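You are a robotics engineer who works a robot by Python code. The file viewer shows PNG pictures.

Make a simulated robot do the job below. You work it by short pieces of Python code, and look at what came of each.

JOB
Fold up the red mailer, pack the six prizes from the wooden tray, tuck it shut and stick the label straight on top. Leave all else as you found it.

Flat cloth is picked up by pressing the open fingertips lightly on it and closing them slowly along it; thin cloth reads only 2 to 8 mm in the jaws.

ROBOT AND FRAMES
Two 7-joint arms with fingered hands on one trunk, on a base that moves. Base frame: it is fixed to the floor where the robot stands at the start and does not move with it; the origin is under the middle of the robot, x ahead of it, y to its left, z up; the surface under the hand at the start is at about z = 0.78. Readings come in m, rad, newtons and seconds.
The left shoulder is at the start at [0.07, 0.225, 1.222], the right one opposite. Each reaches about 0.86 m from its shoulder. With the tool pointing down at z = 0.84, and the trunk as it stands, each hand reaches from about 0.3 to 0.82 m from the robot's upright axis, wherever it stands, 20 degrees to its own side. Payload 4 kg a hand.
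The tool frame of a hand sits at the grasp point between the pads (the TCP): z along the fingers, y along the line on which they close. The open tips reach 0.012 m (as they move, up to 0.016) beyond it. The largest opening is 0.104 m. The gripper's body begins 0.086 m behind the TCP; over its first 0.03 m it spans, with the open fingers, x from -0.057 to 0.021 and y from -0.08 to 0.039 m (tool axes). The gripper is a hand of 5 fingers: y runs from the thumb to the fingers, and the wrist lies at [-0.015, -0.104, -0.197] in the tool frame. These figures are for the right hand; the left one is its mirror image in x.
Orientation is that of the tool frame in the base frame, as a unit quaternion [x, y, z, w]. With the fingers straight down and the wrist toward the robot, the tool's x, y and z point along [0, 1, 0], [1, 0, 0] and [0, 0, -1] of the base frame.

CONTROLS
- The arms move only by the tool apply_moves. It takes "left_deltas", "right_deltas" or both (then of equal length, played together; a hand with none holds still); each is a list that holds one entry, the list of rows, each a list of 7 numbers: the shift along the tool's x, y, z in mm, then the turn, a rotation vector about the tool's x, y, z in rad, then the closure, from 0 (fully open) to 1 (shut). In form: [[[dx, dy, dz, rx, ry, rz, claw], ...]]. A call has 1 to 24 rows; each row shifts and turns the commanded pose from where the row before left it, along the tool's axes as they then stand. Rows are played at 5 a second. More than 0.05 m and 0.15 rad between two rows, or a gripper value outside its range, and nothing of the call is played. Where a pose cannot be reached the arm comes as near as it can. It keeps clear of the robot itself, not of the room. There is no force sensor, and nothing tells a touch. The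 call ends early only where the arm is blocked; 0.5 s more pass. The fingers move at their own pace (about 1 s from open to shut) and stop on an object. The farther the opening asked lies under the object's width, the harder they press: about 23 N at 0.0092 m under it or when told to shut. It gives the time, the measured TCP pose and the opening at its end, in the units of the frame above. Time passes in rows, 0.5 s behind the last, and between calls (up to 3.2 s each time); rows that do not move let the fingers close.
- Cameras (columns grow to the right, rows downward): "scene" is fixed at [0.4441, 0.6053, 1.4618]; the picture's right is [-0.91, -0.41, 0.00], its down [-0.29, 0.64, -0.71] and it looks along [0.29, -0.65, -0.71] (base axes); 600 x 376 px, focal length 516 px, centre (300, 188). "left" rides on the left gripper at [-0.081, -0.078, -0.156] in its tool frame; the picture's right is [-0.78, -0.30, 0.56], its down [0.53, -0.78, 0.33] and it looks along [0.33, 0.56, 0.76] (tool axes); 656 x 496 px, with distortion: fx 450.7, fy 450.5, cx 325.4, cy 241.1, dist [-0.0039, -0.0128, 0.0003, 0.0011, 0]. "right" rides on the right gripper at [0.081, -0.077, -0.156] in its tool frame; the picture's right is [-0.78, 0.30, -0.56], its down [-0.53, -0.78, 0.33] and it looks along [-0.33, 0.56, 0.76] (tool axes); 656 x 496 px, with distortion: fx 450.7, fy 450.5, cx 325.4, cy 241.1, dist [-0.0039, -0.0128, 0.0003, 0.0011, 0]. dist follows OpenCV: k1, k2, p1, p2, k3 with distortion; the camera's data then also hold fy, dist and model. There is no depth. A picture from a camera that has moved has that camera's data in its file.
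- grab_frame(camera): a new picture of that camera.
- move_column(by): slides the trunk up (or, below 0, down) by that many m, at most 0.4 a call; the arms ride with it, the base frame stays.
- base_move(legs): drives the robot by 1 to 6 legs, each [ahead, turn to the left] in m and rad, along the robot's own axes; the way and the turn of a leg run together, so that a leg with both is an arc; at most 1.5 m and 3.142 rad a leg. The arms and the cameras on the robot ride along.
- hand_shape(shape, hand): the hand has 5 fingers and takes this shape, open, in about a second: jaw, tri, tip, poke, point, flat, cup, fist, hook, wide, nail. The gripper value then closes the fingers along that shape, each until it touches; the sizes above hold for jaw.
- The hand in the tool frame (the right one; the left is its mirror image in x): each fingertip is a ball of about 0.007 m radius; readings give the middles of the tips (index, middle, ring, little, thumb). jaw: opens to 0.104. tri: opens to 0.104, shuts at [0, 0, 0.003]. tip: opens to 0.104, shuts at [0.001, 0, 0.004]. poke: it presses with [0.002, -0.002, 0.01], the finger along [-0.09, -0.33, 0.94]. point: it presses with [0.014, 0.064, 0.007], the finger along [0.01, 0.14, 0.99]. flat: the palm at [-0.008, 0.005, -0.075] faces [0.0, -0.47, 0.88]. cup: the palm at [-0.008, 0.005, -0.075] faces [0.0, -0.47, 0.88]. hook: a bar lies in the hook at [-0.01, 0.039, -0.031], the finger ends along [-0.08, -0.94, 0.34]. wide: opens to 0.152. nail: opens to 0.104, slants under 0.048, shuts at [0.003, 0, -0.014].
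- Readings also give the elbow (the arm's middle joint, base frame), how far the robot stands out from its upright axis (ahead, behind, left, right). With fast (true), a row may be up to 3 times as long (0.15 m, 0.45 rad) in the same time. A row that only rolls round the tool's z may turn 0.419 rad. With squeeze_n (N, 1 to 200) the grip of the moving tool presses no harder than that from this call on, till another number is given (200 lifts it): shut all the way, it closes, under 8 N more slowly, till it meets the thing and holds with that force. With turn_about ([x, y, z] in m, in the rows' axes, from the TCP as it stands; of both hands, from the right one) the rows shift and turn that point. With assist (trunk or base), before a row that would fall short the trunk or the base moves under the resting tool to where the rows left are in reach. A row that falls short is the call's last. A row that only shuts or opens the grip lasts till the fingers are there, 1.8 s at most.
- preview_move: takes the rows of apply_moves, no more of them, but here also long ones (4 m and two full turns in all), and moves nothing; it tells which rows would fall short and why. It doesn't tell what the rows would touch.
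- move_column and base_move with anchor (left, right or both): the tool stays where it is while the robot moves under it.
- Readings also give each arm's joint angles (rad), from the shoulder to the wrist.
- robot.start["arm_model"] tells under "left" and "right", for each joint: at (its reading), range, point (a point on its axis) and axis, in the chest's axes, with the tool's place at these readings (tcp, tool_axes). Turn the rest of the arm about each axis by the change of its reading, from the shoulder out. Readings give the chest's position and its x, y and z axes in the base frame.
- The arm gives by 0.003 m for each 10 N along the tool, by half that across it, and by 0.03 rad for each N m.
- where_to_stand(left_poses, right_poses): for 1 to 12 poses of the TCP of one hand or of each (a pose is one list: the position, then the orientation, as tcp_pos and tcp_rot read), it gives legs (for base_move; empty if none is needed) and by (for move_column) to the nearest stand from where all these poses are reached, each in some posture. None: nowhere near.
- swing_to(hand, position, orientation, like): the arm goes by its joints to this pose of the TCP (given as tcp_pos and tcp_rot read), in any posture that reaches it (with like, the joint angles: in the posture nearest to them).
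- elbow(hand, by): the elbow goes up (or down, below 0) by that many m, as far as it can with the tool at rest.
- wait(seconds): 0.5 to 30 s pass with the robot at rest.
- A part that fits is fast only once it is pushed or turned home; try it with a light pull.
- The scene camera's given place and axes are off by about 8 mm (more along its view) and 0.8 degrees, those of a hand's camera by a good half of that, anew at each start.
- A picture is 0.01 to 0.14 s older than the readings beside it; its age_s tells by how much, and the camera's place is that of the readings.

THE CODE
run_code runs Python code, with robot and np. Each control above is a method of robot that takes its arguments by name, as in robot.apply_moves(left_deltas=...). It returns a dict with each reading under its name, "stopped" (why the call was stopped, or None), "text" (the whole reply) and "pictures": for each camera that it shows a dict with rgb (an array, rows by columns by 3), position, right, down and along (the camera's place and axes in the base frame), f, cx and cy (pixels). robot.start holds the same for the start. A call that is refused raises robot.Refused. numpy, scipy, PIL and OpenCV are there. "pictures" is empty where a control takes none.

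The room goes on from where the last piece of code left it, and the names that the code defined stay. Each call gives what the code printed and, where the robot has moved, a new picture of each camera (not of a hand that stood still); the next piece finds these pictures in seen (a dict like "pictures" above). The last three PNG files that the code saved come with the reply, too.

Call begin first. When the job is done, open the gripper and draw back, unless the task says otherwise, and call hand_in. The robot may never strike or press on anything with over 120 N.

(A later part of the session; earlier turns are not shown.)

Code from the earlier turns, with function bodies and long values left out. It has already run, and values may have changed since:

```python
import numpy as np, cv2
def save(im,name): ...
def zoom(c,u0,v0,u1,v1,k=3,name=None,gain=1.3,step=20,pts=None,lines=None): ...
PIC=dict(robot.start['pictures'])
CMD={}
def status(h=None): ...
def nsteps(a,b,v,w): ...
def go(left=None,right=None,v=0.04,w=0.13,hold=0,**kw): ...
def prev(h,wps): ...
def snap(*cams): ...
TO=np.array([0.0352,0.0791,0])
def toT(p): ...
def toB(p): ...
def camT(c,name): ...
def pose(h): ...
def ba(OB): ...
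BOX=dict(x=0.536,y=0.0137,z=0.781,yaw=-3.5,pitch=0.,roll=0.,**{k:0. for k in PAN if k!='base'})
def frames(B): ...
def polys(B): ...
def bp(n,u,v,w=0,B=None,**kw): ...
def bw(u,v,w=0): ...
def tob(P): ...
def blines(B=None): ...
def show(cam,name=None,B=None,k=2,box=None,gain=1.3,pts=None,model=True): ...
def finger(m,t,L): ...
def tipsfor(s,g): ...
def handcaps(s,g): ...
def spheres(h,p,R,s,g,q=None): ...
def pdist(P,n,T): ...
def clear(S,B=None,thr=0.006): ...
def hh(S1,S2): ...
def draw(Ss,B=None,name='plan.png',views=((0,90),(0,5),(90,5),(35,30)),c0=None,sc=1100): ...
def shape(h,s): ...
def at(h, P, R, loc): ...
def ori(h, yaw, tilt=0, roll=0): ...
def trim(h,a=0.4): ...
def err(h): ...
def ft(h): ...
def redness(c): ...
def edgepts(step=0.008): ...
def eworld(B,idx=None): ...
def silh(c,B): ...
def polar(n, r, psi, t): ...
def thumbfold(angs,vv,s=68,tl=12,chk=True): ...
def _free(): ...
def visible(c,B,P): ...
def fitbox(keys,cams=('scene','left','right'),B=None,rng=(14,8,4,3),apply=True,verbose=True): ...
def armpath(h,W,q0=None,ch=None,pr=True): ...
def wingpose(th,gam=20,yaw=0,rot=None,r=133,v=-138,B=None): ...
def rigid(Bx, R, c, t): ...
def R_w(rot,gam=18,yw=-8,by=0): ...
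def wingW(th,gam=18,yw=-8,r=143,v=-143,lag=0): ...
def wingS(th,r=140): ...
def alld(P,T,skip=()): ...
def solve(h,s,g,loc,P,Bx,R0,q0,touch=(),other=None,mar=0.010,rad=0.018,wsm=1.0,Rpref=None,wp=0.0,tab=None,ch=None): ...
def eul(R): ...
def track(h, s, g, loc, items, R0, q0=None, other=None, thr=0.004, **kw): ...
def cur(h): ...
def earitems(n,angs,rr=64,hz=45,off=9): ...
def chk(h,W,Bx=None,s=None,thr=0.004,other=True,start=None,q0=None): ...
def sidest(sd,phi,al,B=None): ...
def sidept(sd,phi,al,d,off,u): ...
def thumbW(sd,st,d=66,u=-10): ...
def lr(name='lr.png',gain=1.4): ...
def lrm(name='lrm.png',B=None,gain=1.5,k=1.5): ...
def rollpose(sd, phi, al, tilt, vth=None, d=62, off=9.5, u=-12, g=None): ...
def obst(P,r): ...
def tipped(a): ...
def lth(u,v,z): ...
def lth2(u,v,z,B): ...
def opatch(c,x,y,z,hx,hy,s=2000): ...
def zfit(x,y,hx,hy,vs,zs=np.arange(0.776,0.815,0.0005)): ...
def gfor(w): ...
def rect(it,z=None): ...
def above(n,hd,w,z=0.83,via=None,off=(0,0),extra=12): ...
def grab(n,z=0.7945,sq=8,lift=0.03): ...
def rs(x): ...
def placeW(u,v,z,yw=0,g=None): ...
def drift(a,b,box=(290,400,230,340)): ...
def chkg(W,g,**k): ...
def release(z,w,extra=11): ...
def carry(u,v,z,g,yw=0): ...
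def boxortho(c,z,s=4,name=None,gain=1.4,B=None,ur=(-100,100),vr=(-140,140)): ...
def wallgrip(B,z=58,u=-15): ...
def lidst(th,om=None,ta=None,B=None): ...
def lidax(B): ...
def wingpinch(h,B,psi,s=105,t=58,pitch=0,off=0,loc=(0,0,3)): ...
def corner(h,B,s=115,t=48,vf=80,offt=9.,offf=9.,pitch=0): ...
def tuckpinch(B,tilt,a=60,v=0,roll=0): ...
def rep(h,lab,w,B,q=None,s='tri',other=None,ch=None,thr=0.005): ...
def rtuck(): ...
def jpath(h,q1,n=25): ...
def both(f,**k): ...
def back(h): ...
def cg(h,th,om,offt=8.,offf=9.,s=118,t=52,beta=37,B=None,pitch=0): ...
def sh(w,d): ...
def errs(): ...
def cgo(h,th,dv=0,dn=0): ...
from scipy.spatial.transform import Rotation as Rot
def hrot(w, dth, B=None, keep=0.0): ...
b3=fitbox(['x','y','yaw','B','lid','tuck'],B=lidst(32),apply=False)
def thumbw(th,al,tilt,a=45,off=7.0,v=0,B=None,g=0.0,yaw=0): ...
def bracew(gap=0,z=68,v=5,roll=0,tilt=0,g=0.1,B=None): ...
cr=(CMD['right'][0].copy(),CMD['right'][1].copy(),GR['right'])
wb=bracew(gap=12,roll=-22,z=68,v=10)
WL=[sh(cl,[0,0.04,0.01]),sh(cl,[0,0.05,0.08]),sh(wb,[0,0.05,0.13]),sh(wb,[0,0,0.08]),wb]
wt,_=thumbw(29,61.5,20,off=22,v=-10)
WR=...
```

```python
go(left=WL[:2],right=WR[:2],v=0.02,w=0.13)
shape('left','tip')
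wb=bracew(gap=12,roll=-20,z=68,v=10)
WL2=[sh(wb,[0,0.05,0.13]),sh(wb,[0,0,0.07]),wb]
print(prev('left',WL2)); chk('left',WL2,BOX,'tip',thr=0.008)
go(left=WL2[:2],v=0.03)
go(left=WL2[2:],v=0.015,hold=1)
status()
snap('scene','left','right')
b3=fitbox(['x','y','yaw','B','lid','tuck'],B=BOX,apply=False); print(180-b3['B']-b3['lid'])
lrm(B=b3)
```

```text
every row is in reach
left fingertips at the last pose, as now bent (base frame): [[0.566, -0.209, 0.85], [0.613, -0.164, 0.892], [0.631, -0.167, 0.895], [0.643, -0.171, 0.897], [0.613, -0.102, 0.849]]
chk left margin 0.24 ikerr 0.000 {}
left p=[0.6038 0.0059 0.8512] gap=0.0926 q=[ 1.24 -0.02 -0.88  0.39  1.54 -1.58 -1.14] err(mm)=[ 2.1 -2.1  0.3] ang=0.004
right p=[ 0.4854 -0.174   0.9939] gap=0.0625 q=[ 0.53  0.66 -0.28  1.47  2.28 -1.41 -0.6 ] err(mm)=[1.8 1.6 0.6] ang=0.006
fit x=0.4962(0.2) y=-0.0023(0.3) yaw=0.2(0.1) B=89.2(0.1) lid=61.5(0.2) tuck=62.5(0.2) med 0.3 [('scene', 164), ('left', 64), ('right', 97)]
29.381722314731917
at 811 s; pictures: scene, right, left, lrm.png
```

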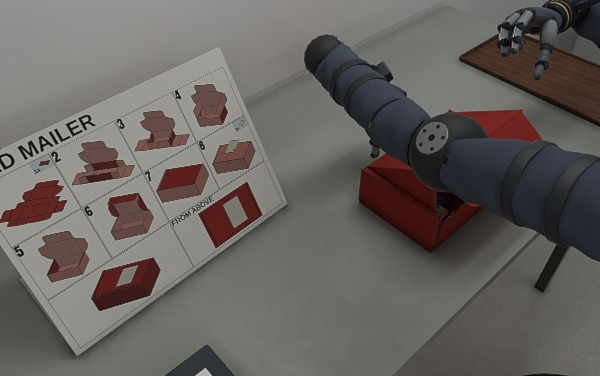

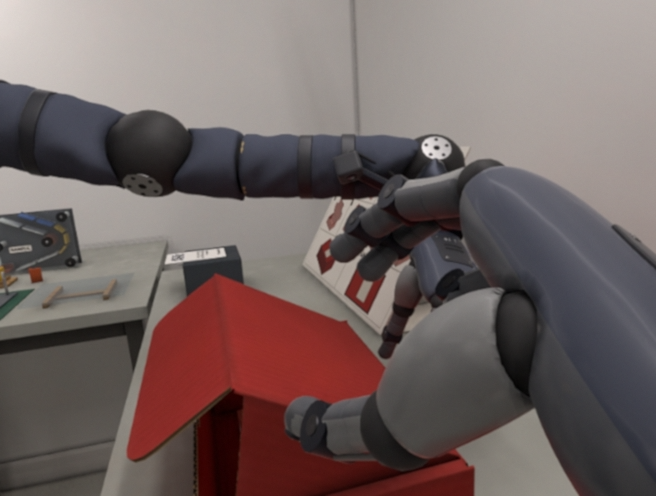

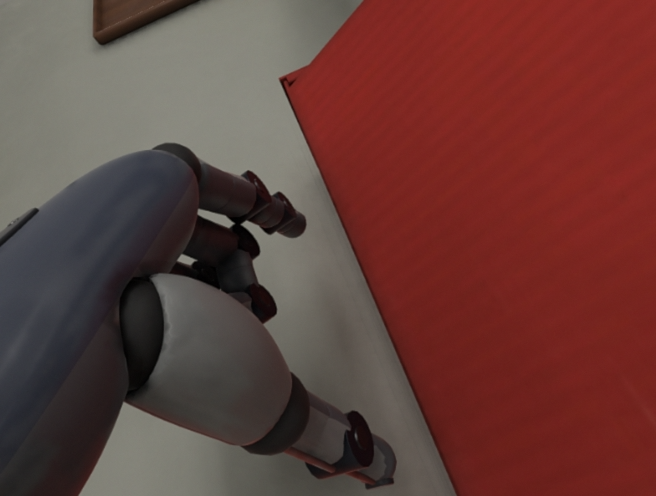

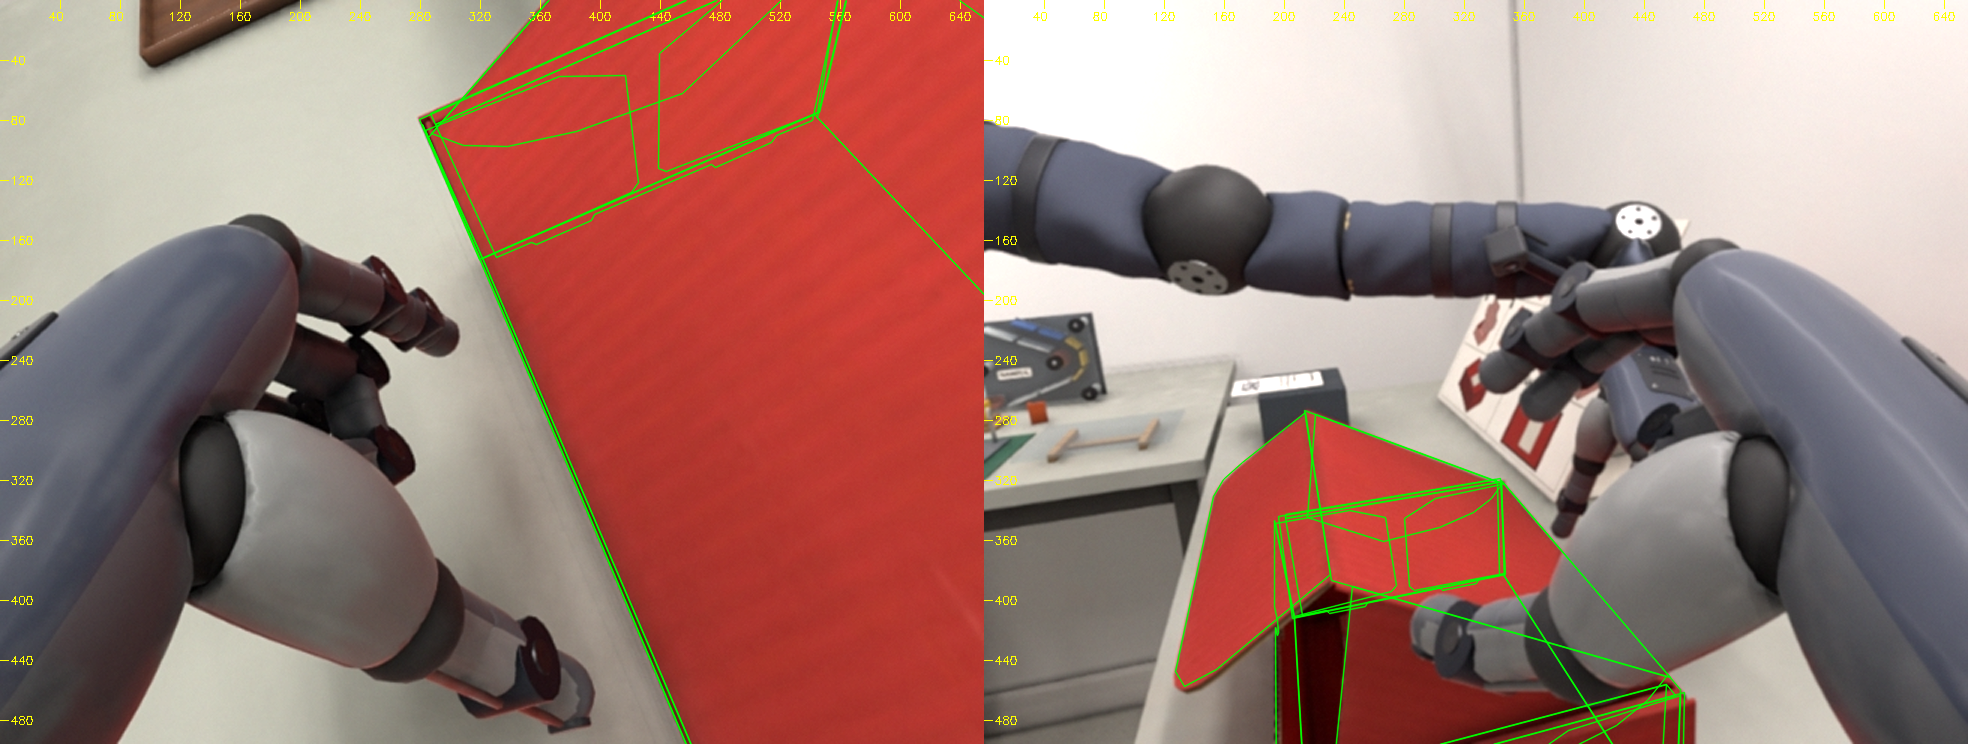

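```python
BOX.update(x=0.496,y=-0.0023,yaw=0.1,B=89.0,tuck=62.3); BOX['lid']=180-29.3-BOX['B']
wb=bracew(gap=0,roll=-18,z=68,v=10)
print(prev('left',[wb]))
go(left=[wb],v=0.005,hold=1); status('left')
wt,_=thumbw(29.3,62.3,20,off=22,v=-15)
WR=[(np.array([0.49,-0.06,1.02]),ori('right',50,20),0.2),(np.array([0.475,-0.02,1.0]),ori('right',10,15),0.0),sh(wt,[0,0,0.02]),wt]
print(prev('right',WR))
chk('right',WR,BOX,'tri',thr=0.012)
Sl=cur('left')
for w in WR: rep('right','',w,BOX,thr=0.012,other=Sl)
```

```text
every row is in reach
left fingertips at the last pose, as now bent (base frame): [[0.555, -0.201, 0.848], [0.6, -0.158, 0.894], [0.618, -0.162, 0.897], [0.63, -0.166, 0.9], [0.598, -0.102, 0.849]]
left p=[0.5896 0.0072 0.8524] gap=0.0926 q=[ 1.17  0.09 -0.94  0.69  1.58 -1.54 -1.01] err(mm)=[ 1.  -0.7  0.7] ang=0.008
every row is in reach
right fingertips at the last pose, as now bent (base frame): [[0.473, -0.123, 0.969], [0.467, -0.138, 0.969], [0.403, -0.128, 1.009], [0.396, -0.137, 1.016], [0.404, -0.1, 0.944]]
chk right margin 0.03 ikerr 0.000 {}
r  [ 0.49 -0.06  1.02] g0.20 m0.32  [ 1.1  0.8 -1.   2.2  1.1 -1.   0.4] [] room 205 (83, 'f0', 'cam')
r  [ 0.475 -0.02   1.   ] g0.00 m0.24  [ 1.3  0.5 -1.3  2.3  0.5 -1.7  1.3] [] room 196 (65, 'f0', 'cam')
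r  [ 0.444 -0.017  0.979] g0.00 m0.16  [ 0.3 -0.2 -0.7  2.3 -0.6 -1.8  0.3] [] room 85 (79, 'cam', 'upper')
r  [ 0.444 -0.017  0.959] g0.00 m0.18  [ 0.3 -0.2 -0.7  2.3 -0.6 -1.8  0.4] [] room 80 (76, 'cam', 'upper')
at 812 s; pictures: scene, left
```

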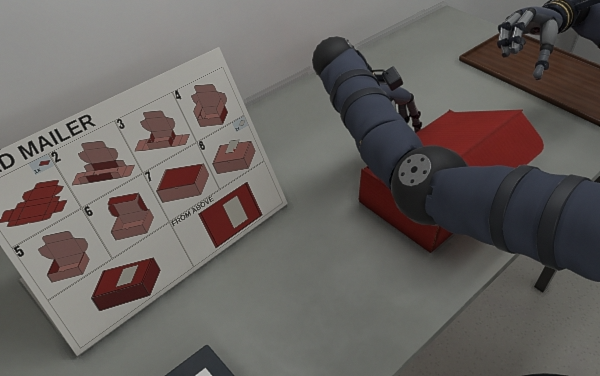

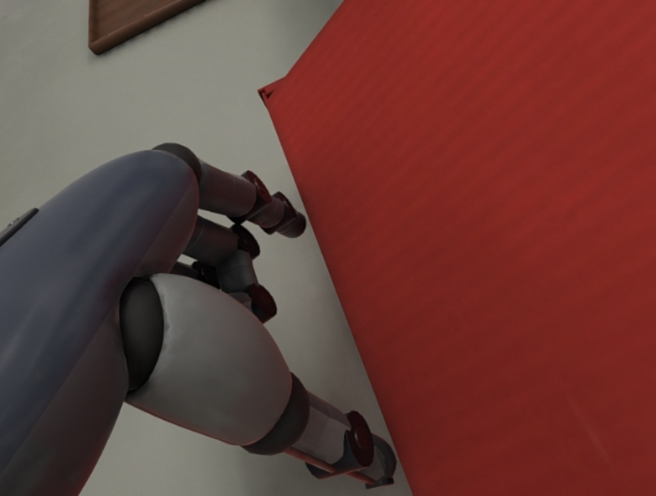

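```python
go(right=WR[:2],v=0.03)
go(right=WR[2:],v=0.015,hold=1)
status()
snap('scene','left','right')
b3=fitbox(['x','y','yaw','B','lid','tuck'],B=BOX,apply=False); print(180-b3['B']-b3['lid'])
lrm(B=b3)
```

```text
left p=[0.5892 0.0074 0.8523] gap=0.0926 q=[ 1.17  0.09 -0.94  0.68  1.58 -1.54 -1.02] err(mm)=[ 0.6 -0.5  0.6] ang=0.007
right p=[ 0.4446 -0.0158  0.9613] gap=0.0975 q=[ 1.18  0.35 -1.44  2.32  0.26 -1.98  1.55] err(mm)=[0.8 1.5 2.6] ang=0.006
fit x=0.4966(0.4) y=-0.0029(0.2) yaw=0.2(0.1) B=89.9(0.3) lid=61.9(0.3) tuck=59.6(1.4) med 0.56 [('scene', 155), ('left', 61), ('right', 68)]
28.244777587324066
at 817 s; pictures: scene, right, lrm.png
```

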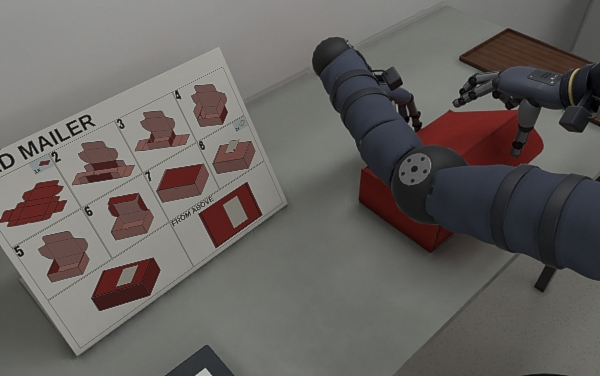

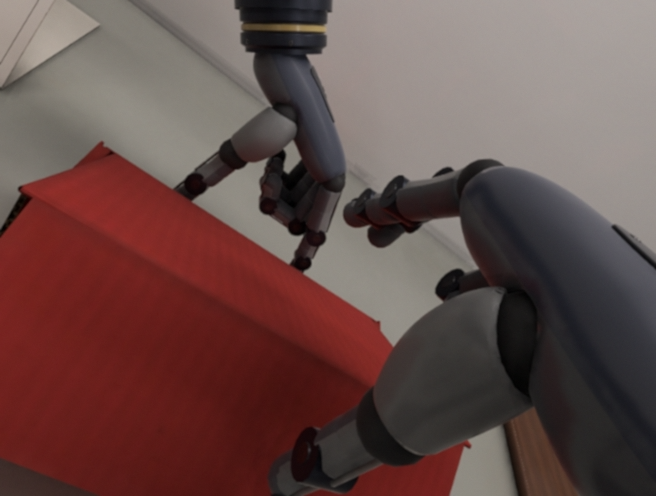

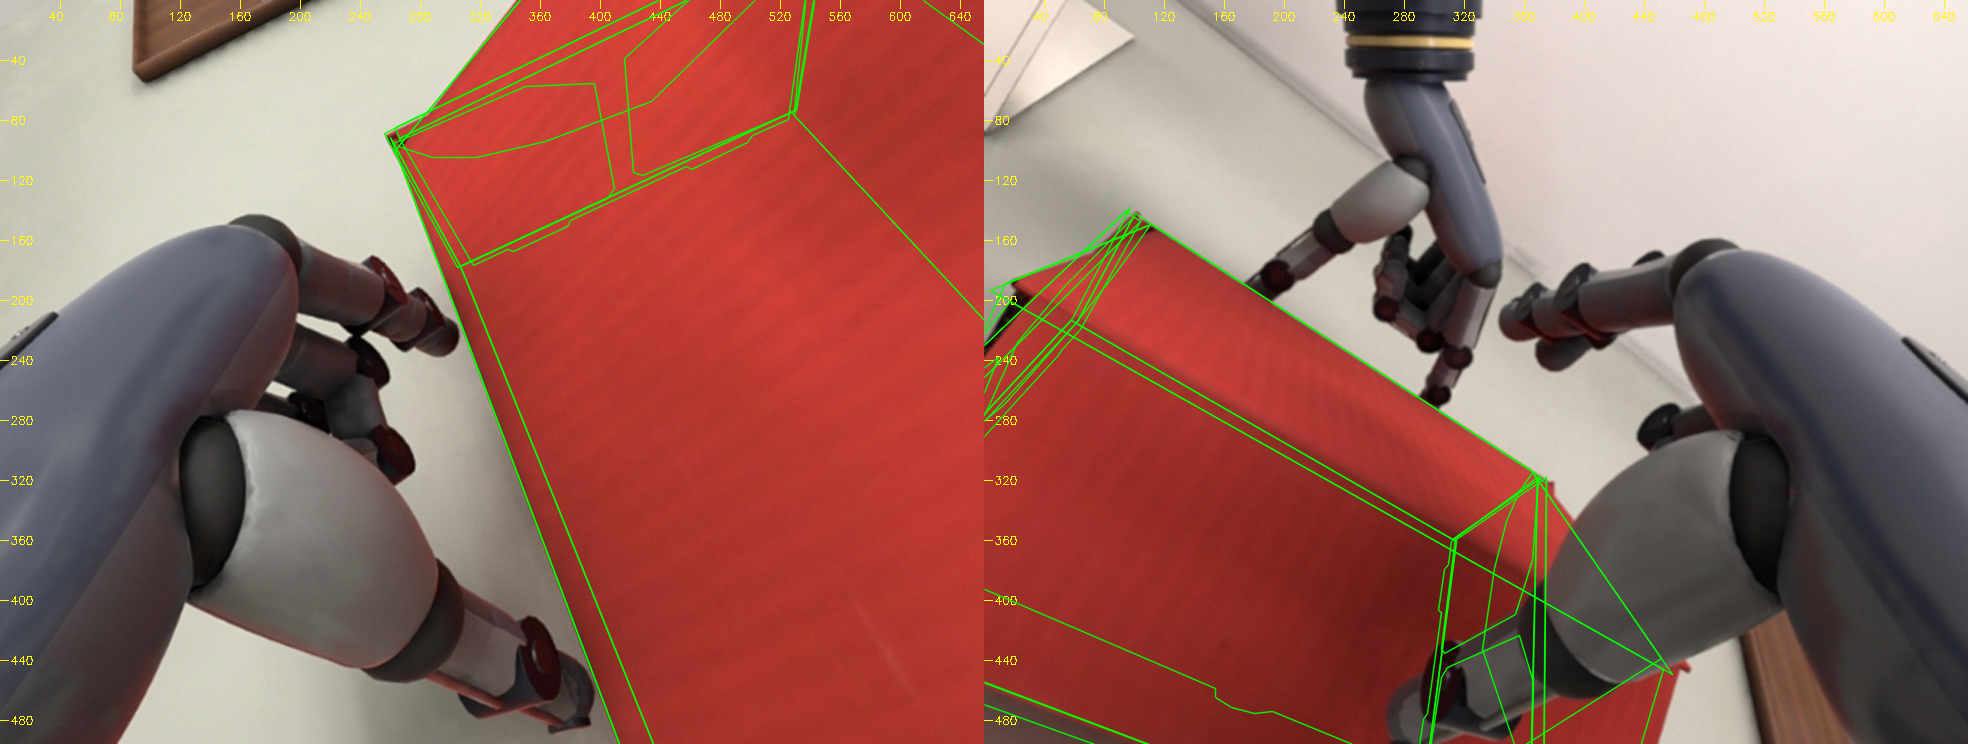

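```python
p,R=pose('right')[:2]
print(np.round((np.array(ft('right'))-p)@R*1000,1))
TW=lambda th,al,off=7.5,a=45:thumbw(th,al,20,off=off,v=-15,a=a)[0]
W=[TW(29.3,62.3,off=9),TW(30,68),TW(30.5,75),TW(31,82),TW(31,86)]
print(prev('right',W))
go(right=W,v=0.004,hold=1)
status()
snap('scene','left','right')
b3=fitbox(['x','y','yaw','B','lid','tuck'],B=lidst(30,ta=85),apply=False); print(180-b3['B']-b3['lid'])
lrm(B=b3)
```

```text
[[ 58929.5   8946.7    479.9]
 [ 58808.5  -7856.3  -6284.5]
 [ -7184.3 -42799.1  44631.6]
 [ -7906.1 -55299.5  47799.8]
 [-59683.8    -49.9   -668.3]]
every row is in reach
right fingertips at the last pose, as now bent (base frame): [[0.51, -0.138, 0.955], [0.503, -0.154, 0.954], [0.421, -0.136, 0.987], [0.414, -0.145, 0.993], [0.404, -0.1, 0.916]]
Traceback (most recent call last):
  File "code181", line 7, in <module>
    status()
    ~~~~~~^^
AttributeError: 'function' object has no attribute 'T'
at 822 s; pictures: scene, right
```

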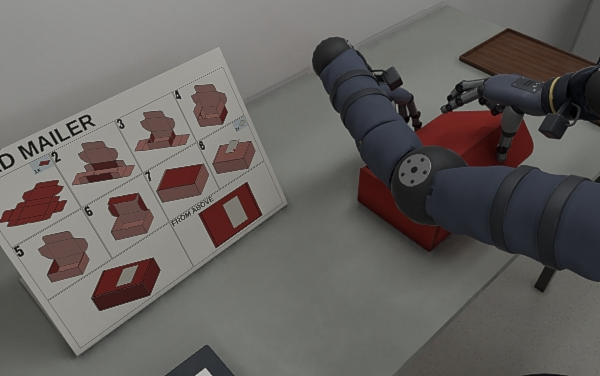

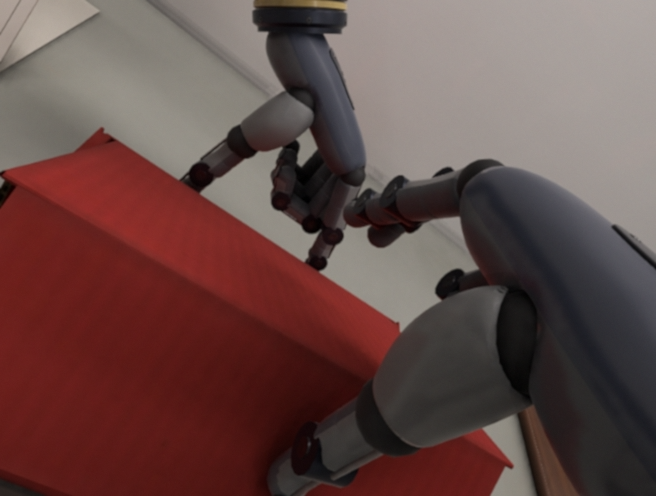

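```python
import dis,types
TWf=TW
users=[n for n,f in list(globals().items()) if isinstance(f,types.FunctionType) and 'TW' in f.__code__.co_names]
print(users)
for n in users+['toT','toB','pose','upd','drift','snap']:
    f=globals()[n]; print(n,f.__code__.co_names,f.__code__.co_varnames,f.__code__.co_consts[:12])
for n in users[:3]: dis.dis(globals()[n])
```

```text
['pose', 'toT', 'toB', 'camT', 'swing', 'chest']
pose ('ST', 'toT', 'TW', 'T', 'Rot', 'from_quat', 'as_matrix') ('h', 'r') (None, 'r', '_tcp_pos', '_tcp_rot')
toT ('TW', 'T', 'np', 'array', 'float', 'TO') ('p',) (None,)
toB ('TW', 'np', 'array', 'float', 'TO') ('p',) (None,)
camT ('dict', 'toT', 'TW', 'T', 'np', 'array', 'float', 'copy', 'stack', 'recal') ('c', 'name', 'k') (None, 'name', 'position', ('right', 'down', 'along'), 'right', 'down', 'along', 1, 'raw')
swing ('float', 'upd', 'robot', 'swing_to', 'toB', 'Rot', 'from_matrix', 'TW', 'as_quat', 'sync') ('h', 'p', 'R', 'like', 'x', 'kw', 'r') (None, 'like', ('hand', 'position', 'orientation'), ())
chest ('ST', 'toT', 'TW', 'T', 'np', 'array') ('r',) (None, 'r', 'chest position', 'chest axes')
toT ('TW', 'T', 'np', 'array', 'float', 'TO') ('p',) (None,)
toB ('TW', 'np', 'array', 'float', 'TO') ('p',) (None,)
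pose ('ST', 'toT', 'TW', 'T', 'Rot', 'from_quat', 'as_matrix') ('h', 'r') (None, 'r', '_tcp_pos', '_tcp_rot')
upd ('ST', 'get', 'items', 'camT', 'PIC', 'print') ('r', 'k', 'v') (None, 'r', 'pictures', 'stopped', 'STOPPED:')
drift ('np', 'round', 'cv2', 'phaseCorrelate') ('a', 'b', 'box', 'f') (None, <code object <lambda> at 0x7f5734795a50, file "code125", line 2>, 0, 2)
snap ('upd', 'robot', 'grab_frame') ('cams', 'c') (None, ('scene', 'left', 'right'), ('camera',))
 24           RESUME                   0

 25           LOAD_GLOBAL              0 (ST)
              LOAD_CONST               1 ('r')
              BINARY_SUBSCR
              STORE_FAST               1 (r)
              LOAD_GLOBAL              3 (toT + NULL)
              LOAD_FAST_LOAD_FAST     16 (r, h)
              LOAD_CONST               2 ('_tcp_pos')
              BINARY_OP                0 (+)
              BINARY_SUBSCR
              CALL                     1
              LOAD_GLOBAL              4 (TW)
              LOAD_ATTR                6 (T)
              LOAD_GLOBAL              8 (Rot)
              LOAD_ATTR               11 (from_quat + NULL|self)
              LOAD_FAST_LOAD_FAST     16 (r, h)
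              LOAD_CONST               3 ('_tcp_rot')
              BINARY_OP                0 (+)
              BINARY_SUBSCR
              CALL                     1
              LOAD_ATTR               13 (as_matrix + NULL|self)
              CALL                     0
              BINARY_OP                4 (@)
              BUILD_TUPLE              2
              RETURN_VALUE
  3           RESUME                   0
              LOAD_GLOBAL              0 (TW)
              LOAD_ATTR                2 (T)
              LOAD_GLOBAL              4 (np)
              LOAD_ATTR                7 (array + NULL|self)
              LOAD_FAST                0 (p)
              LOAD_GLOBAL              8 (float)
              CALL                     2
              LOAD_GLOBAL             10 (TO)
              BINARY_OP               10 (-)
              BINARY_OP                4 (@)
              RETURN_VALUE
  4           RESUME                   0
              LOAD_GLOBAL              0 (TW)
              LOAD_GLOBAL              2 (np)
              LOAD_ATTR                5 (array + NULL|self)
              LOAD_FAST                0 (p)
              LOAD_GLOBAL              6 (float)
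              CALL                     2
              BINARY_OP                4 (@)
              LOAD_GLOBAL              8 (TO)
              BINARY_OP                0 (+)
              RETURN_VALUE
at 822 s; pictures: none, as the robot has not moved
```

```python
print(TO)
d=np.array([0.5574,-0.1993,0.85])-np.array(TO); s_=np.array([0.59,-0.045,0.85])
ang=np.arctan2(d[1],d[0])-np.arctan2(s_[1],s_[0]); print(np.degrees(ang),ang,np.linalg.norm(d[:2]),np.linalg.norm(s_[:2]))
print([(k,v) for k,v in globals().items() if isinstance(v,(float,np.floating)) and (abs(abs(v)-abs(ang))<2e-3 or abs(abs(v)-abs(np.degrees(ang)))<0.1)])
c=PIC['right']; print(c.keys()); print(c['raw'] if not isinstance(c['raw'],dict) else {k:v for k,v in c['raw'].items() if k!='rgb'})
print({k:c[k] for k in ('position','right','down','along')})
dis.dis(camT)
```

```text
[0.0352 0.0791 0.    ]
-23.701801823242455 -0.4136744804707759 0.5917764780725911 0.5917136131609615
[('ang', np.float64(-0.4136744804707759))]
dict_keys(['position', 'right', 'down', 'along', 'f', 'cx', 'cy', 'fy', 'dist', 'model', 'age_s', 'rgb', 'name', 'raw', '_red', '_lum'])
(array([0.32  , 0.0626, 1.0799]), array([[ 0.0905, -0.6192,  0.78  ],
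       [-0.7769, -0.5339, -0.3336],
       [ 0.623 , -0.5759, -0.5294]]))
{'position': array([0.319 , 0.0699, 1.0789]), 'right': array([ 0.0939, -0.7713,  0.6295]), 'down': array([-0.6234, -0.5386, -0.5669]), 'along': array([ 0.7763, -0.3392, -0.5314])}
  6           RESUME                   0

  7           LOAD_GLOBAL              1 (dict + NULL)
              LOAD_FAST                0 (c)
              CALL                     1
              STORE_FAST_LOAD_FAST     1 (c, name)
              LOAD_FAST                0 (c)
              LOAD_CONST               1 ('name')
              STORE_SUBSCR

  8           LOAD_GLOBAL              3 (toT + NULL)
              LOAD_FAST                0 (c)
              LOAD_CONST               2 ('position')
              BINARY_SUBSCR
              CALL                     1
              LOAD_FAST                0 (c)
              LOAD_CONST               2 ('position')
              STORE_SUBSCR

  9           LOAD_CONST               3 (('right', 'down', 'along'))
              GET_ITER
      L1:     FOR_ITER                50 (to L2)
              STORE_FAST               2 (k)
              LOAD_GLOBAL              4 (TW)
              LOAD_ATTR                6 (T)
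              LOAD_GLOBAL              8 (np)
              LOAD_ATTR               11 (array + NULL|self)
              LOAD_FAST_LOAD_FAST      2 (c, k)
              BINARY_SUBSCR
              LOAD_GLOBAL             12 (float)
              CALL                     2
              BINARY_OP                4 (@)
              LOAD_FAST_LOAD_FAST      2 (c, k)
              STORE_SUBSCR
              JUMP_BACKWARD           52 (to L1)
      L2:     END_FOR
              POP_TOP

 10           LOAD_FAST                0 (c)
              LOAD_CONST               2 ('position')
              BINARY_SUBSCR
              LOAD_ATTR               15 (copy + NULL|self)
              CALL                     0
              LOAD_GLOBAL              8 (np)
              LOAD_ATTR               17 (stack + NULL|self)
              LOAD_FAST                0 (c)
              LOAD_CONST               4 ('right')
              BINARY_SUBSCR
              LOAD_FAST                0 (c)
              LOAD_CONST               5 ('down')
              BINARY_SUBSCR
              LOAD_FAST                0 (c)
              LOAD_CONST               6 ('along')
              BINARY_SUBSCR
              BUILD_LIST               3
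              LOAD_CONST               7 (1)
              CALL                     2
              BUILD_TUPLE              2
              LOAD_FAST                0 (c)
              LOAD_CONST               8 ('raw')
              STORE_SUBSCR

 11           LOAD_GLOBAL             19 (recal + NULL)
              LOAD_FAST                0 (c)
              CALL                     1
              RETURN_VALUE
at 822 s; pictures: none, as the robot has not moved
```

```python
sb=seen['scene']; Ab=np.stack([sb['right'],sb['down'],sb['along']],1); At=PIC['scene']['raw'][1]
M=Ab@np.linalg.inv(At); print(np.round(M,6), np.degrees(np.arctan2(M[1,0],M[0,0])))
TW=Rot.from_euler('z',np.arctan2(M[1,0],M[0,0])).as_matrix()
print(toB(np.array([0.59,-0.045,0.85])), toT(sb['position']), PIC['scene']['raw'][0])
thw=TWf
status()
snap('scene','left','right')
b3=fitbox(['x','y','yaw','B','lid','tuck'],B=lidst(30,ta=85),apply=False); print(180-b3['B']-b3['lid'])
lrm(B=b3)
```

```text
[[ 0.9157  0.4019  0.    ]
 [-0.4019  0.9157  0.    ]
 [ 0.     -0.      1.    ]] -23.7
[ 0.5574 -0.1993  0.85  ] [0.1629 0.6462 1.4618] [0.1629 0.6462 1.4618]
Traceback (most recent call last):
  File "code184", line 6, in <module>
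    status()
    ~~~~~~^^
TypeError: 'numpy.float64' object is not callable
at 822 s; pictures: none, as the robot has not moved
```

```python
def _gl(co):
    s=set(i.argval for i in dis.get_instructions(co) if i.opname=='LOAD_GLOBAL')
    for k_ in co.co_consts:
        if isinstance(k_,types.CodeType): s|=_gl(k_)
    return s
_use={}
for _n,_f in list(globals().items()):
    if isinstance(_f,types.FunctionType) and _f.__globals__ is globals():
        for _g in _gl(_f.__code__):
            if _g in globals(): _use.setdefault(_g,[]).append(_n)
print({k:(type(globals()[k]).__name__,v[:5]) for k,v in _use.items() if not isinstance(globals()[k],(types.FunctionType,types.ModuleType))})
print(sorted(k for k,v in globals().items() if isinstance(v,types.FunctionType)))
for _n in _use['ang']:
    print(_n,[ (i.opname,i.argval) for i in dis.get_instructions(globals()[_n])][:0])
dis.dis(status)
```

```text
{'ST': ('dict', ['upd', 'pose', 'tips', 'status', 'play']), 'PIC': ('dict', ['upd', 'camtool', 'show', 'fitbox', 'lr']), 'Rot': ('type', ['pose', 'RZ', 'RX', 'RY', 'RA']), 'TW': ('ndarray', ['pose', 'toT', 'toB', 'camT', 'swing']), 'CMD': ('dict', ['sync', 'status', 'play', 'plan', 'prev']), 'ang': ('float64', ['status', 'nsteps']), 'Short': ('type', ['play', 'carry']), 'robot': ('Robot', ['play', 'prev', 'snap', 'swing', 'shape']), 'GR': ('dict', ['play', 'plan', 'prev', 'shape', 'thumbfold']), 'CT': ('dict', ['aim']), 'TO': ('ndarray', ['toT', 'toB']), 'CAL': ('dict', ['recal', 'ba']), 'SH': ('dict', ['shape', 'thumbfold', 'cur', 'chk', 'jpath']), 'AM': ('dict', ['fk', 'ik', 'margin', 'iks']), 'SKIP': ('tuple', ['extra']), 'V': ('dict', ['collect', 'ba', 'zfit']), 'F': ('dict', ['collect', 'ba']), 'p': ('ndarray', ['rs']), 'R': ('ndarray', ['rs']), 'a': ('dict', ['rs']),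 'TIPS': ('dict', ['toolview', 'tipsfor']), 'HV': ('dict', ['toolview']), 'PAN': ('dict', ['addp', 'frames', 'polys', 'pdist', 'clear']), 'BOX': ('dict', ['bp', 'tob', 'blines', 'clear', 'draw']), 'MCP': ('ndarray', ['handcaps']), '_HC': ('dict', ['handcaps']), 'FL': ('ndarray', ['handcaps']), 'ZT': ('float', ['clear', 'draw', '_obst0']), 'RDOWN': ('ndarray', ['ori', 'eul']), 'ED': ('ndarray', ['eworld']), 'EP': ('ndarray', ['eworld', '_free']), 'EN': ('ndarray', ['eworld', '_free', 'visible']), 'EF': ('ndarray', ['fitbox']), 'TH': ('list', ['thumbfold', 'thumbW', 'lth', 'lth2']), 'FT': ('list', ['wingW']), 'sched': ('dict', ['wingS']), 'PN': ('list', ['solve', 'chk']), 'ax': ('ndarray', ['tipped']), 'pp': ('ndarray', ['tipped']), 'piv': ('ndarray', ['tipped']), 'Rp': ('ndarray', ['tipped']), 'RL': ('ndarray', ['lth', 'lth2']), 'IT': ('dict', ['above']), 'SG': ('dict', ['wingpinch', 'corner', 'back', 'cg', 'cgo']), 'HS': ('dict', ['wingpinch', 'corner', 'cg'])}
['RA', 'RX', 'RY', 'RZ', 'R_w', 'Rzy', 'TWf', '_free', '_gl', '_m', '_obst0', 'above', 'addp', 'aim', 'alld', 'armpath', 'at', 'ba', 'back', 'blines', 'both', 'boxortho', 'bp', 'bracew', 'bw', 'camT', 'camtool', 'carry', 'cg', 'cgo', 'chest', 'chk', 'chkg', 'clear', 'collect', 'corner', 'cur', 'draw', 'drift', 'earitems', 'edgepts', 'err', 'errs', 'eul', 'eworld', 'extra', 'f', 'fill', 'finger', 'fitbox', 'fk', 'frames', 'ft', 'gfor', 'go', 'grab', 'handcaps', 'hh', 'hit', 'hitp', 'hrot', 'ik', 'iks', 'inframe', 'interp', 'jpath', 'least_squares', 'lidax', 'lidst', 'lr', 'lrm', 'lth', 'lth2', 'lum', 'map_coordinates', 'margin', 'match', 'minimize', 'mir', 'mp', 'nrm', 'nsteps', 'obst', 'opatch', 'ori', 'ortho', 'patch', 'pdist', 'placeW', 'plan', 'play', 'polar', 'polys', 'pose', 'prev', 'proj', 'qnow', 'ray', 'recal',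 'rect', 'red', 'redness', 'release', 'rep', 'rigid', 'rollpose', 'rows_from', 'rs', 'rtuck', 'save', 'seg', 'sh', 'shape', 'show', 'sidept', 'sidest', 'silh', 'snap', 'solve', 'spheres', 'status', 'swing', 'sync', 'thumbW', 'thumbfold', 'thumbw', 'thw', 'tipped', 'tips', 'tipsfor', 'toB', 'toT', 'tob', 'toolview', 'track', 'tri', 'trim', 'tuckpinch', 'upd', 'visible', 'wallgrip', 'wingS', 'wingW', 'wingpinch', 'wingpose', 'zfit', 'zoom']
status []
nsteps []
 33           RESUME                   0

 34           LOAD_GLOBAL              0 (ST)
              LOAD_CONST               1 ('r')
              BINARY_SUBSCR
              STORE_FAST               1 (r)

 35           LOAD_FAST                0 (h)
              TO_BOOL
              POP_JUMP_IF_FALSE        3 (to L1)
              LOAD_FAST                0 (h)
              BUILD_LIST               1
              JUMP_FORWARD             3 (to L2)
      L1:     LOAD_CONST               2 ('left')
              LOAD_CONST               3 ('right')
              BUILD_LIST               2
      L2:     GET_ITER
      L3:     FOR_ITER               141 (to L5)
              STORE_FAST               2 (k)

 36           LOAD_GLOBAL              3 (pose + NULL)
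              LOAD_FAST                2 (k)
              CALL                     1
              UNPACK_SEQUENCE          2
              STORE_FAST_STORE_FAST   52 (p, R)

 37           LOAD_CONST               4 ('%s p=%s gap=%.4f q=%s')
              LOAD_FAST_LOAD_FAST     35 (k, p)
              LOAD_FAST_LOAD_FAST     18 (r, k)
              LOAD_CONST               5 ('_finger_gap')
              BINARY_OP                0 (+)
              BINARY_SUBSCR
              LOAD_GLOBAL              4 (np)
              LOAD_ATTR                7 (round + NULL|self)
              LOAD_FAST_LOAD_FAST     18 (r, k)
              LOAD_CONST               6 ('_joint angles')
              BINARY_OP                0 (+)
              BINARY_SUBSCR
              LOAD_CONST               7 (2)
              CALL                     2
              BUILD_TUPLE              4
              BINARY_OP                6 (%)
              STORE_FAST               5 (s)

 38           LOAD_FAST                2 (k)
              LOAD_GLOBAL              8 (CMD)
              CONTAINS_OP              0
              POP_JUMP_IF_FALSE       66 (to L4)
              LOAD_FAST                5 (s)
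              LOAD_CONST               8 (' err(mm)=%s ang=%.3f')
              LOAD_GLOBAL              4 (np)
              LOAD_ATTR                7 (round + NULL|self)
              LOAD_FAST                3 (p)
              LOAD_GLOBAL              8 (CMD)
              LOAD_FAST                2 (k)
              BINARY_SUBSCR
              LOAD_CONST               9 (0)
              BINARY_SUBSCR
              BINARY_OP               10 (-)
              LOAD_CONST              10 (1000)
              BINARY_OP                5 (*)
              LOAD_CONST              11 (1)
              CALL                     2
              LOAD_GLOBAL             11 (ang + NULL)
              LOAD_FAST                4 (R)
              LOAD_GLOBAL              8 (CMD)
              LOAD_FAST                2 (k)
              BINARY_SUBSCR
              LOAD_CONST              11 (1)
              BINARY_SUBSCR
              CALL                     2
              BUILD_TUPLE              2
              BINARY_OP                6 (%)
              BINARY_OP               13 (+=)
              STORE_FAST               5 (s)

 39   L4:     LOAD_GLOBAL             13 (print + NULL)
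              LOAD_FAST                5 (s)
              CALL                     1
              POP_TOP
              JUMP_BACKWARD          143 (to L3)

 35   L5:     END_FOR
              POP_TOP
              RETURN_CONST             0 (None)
at 822 s; pictures: none, as the robot has not moved
```

```python
def ang(Ra,Rb): return float(np.linalg.norm(Rot.from_matrix(Ra.T@Rb).as_rotvec()))
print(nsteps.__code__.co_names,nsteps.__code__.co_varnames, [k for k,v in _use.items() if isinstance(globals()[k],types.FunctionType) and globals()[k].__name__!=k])
status()
snap('scene','left','right')
b3=fitbox(['x','y','yaw','B','lid','tuck'],B=lidst(30,ta=85),apply=False); print(180-b3['B']-b3['lid'])
lrm(B=b3)
save(zoom(PIC['scene'],340,60,580,280,4,None,gain=1.3,step=40,lines=blines(b3)),'s.png')
```

```text
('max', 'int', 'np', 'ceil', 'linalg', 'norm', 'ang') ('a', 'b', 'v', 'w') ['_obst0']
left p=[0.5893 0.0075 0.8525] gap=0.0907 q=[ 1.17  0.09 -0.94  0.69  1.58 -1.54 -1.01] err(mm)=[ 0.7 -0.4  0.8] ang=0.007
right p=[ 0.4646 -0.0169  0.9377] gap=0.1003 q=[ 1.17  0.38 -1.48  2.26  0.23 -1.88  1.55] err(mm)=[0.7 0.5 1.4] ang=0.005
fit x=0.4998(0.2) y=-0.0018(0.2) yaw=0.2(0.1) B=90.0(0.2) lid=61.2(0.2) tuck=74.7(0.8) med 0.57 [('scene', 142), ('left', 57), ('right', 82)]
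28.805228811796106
at 822 s; pictures: lrm.png, s.png
```

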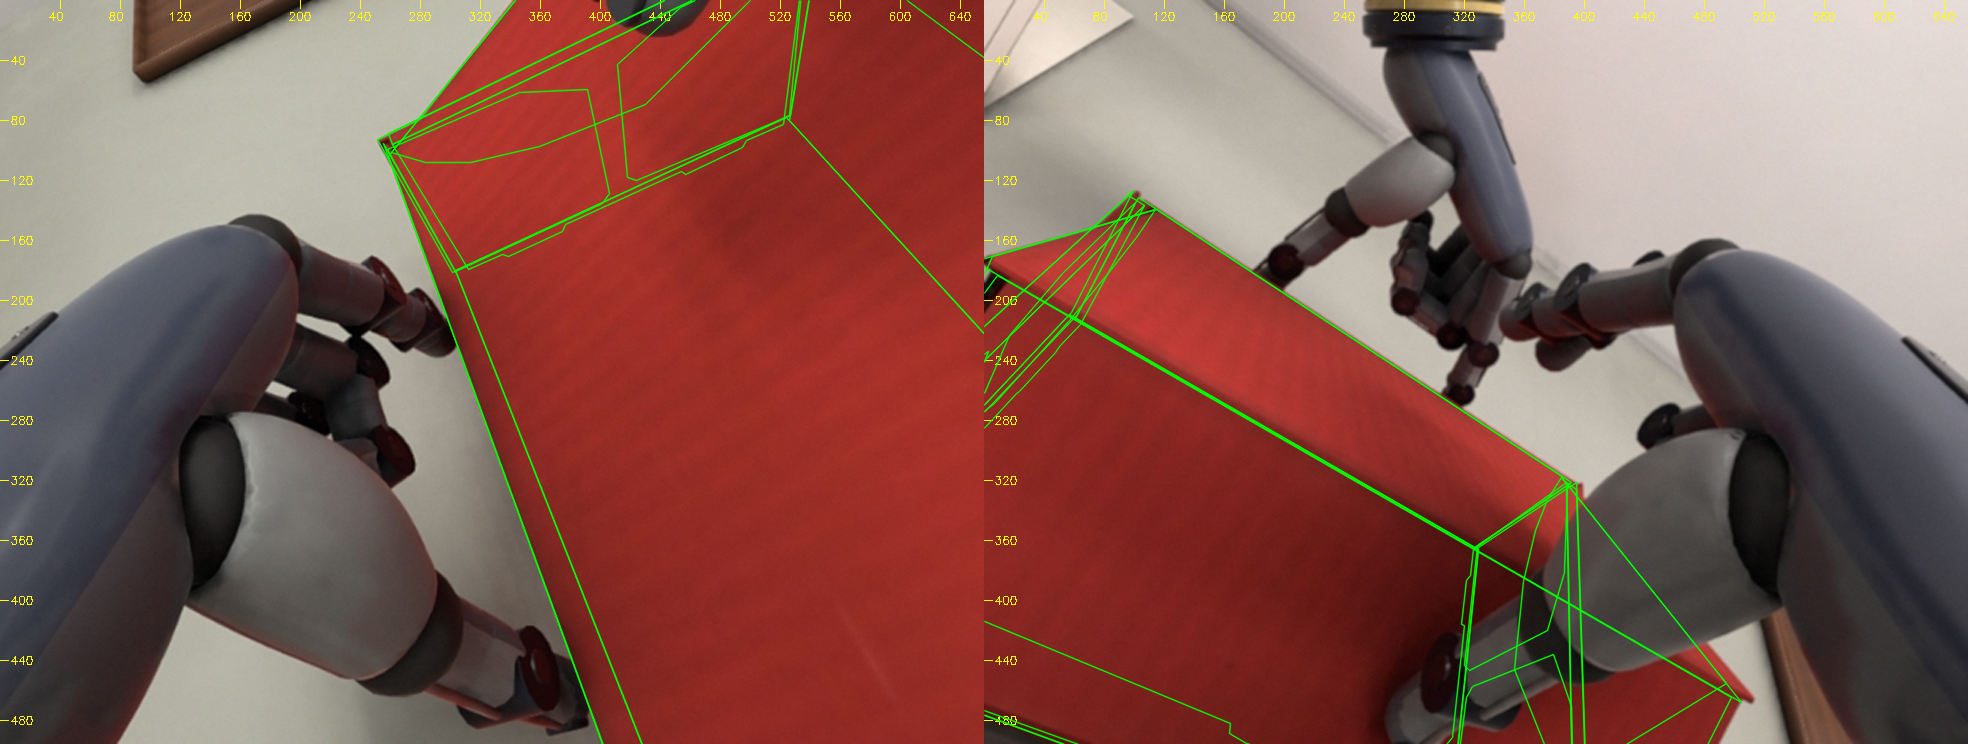

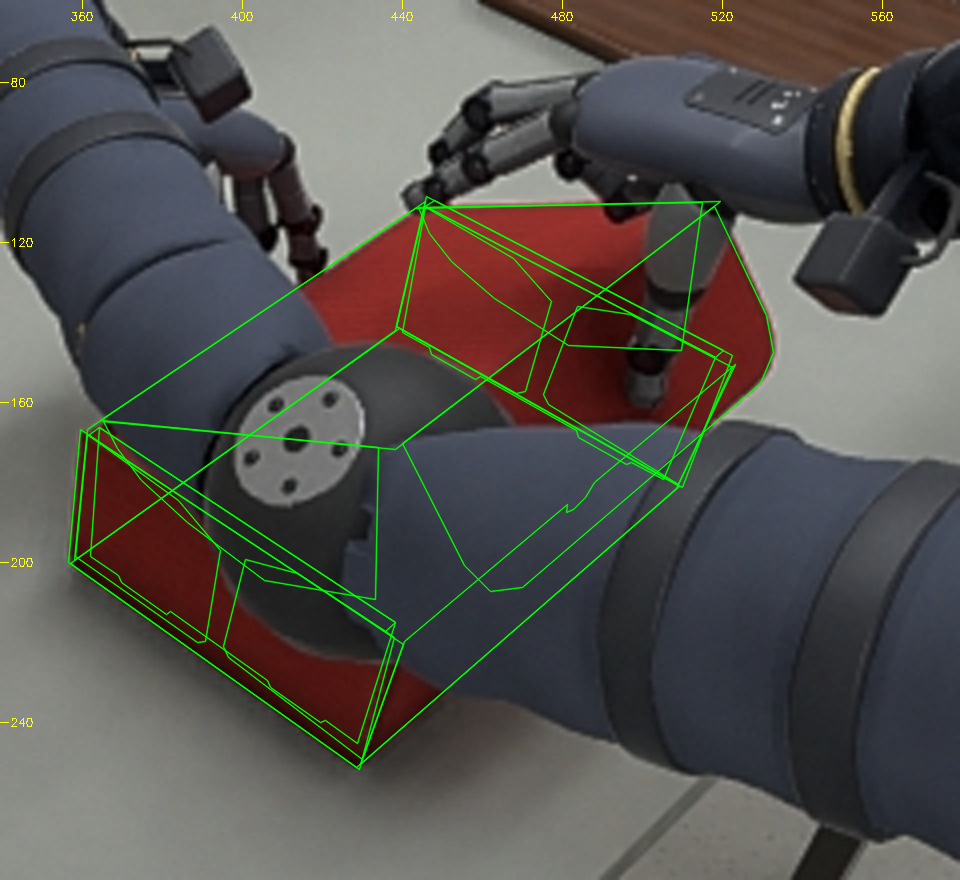

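```python
print(ft('right')); print(ft('left'))
def thpos(): 
    p_,R_=pose('right'); return p_+R_@np.array(ft('right')[4])/1000
def ontuck(P,B):
    O=bp('tuck',325,0,0,B=B); Rr=frames(B)['tuck'][0]
    return np.round((P-O)@Rr*1000,1)
print(thpos(),ontuck(thpos(),b3))
def tipuz(B):
    P=bp('tuck',400,0,0,B=B); return np.round([(P[0]-B['x'])*1000,(P[2]-B['z'])*1000],1)
print(tipuz(b3))
save(zoom(PIC['right'],0,380,330,496,4,None,gain=2,step=20,lines=blines(b3)),'s.png')
```

```text
[[  9.1  58.9   3.6]
 [ -9.   58.8   4.3]
 [-24.8  -7.1 -55.5]
 [-35.5  -7.8 -62.7]
 [  0.1 -59.7   0.5]]
[[  0.   53.3   3.6]
 [  9.   -2.8 -46.9]
 [ 25.   -7.3 -54.9]
 [ 35.5  -7.8 -61.2]
 [ -0.2 -54.    2.8]]
[ 0.4085 -0.0168  0.9171] [ 39.3 -14.7  -6.8]
[-111.2  105.7]
at 822 s; pictures: s.png
```

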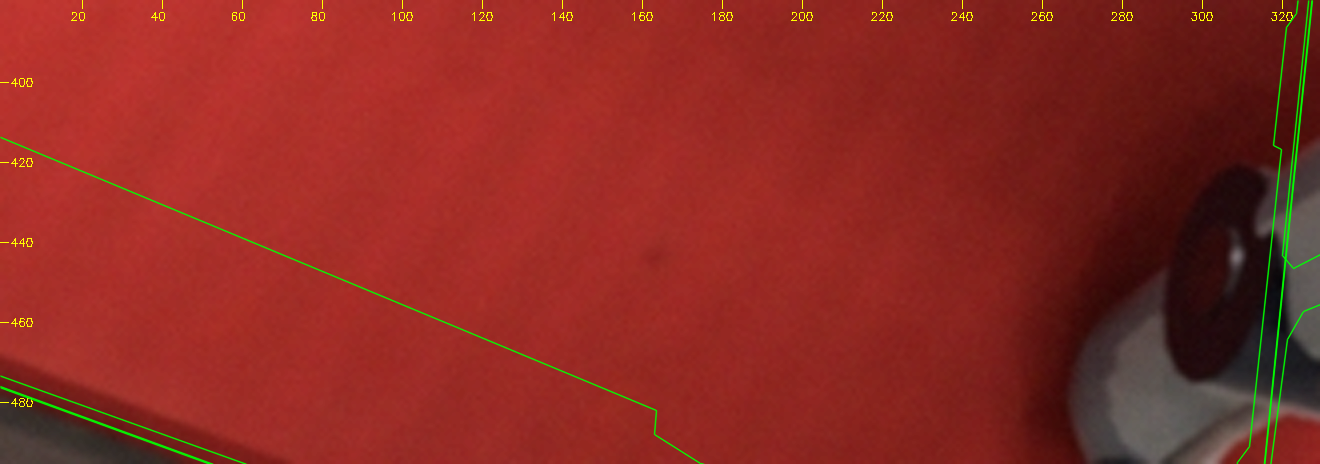

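```python
BOX.update(x=0.4998,y=-0.0019,yaw=0.2,B=90.0)
def thw(th,al,off=6.5,a=39,tilt=20,v=-15):
    Bx=lidst(th,ta=al)
    P=bp('tuck',325+a,v,-off,B=Bx)
    R_=ori('right',0.1,tilt)
    return (at('right',P,R_,[0,-59.7,0.5])-np.array([0.0007,0,0.0014]),R_,0.0)
print(CMD['right'][0],thw(28.8,74.7,off=6.8)[0])
W=[thw(30,80),thw(31,86),thw(31.5,92)]
print(prev('right',W))
go(right=W,v=0.003,hold=1)
status()
snap('scene','left','right')
b3=fitbox(['x','y','yaw','B','lid','tuck'],B=lidst(30,ta=90),apply=False); print(180-b3['B']-b3['lid'],ontuck(thpos(),b3),tipuz(b3))
lrm(B=b3)
save(zoom(PIC['scene'],340,60,580,280,4,None,gain=1.3,step=40,lines=blines(b3)),'s.png')
```

```text
[ 0.4639 -0.0174  0.9363] [ 0.464  -0.0171  0.9368]
every row is in reach
right fingertips at the last pose, as now bent (base frame): [[0.52, -0.142, 0.954], [0.513, -0.159, 0.953], [0.432, -0.14, 0.986], [0.424, -0.149, 0.993], [0.414, -0.105, 0.916]]
left p=[0.5896 0.0071 0.8528] gap=0.0925 q=[ 1.17  0.09 -0.94  0.68  1.59 -1.54 -1.01] err(mm)=[ 1.  -0.8  1.1] ang=0.007
right p=[ 0.4745 -0.0161  0.9362] gap=0.1022 q=[ 1.17  0.38 -1.47  2.22  0.23 -1.84  1.54] err(mm)=[-0.4  0.9  0.3] ang=0.010
fit x=0.5004(0.4) y=-0.002(0.2) yaw=0.3(0.1) B=89.6(0.3) lid=61.3(0.4) tuck=85.8(0.9) med 0.58 [('scene', 151), ('left', 55), ('right', 67)]
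29.076379687986808 [ 34.4 -13.7  -6.1] [-99.3  97.5]
at 824 s; pictures: scene, right, lrm.png, s.png
```

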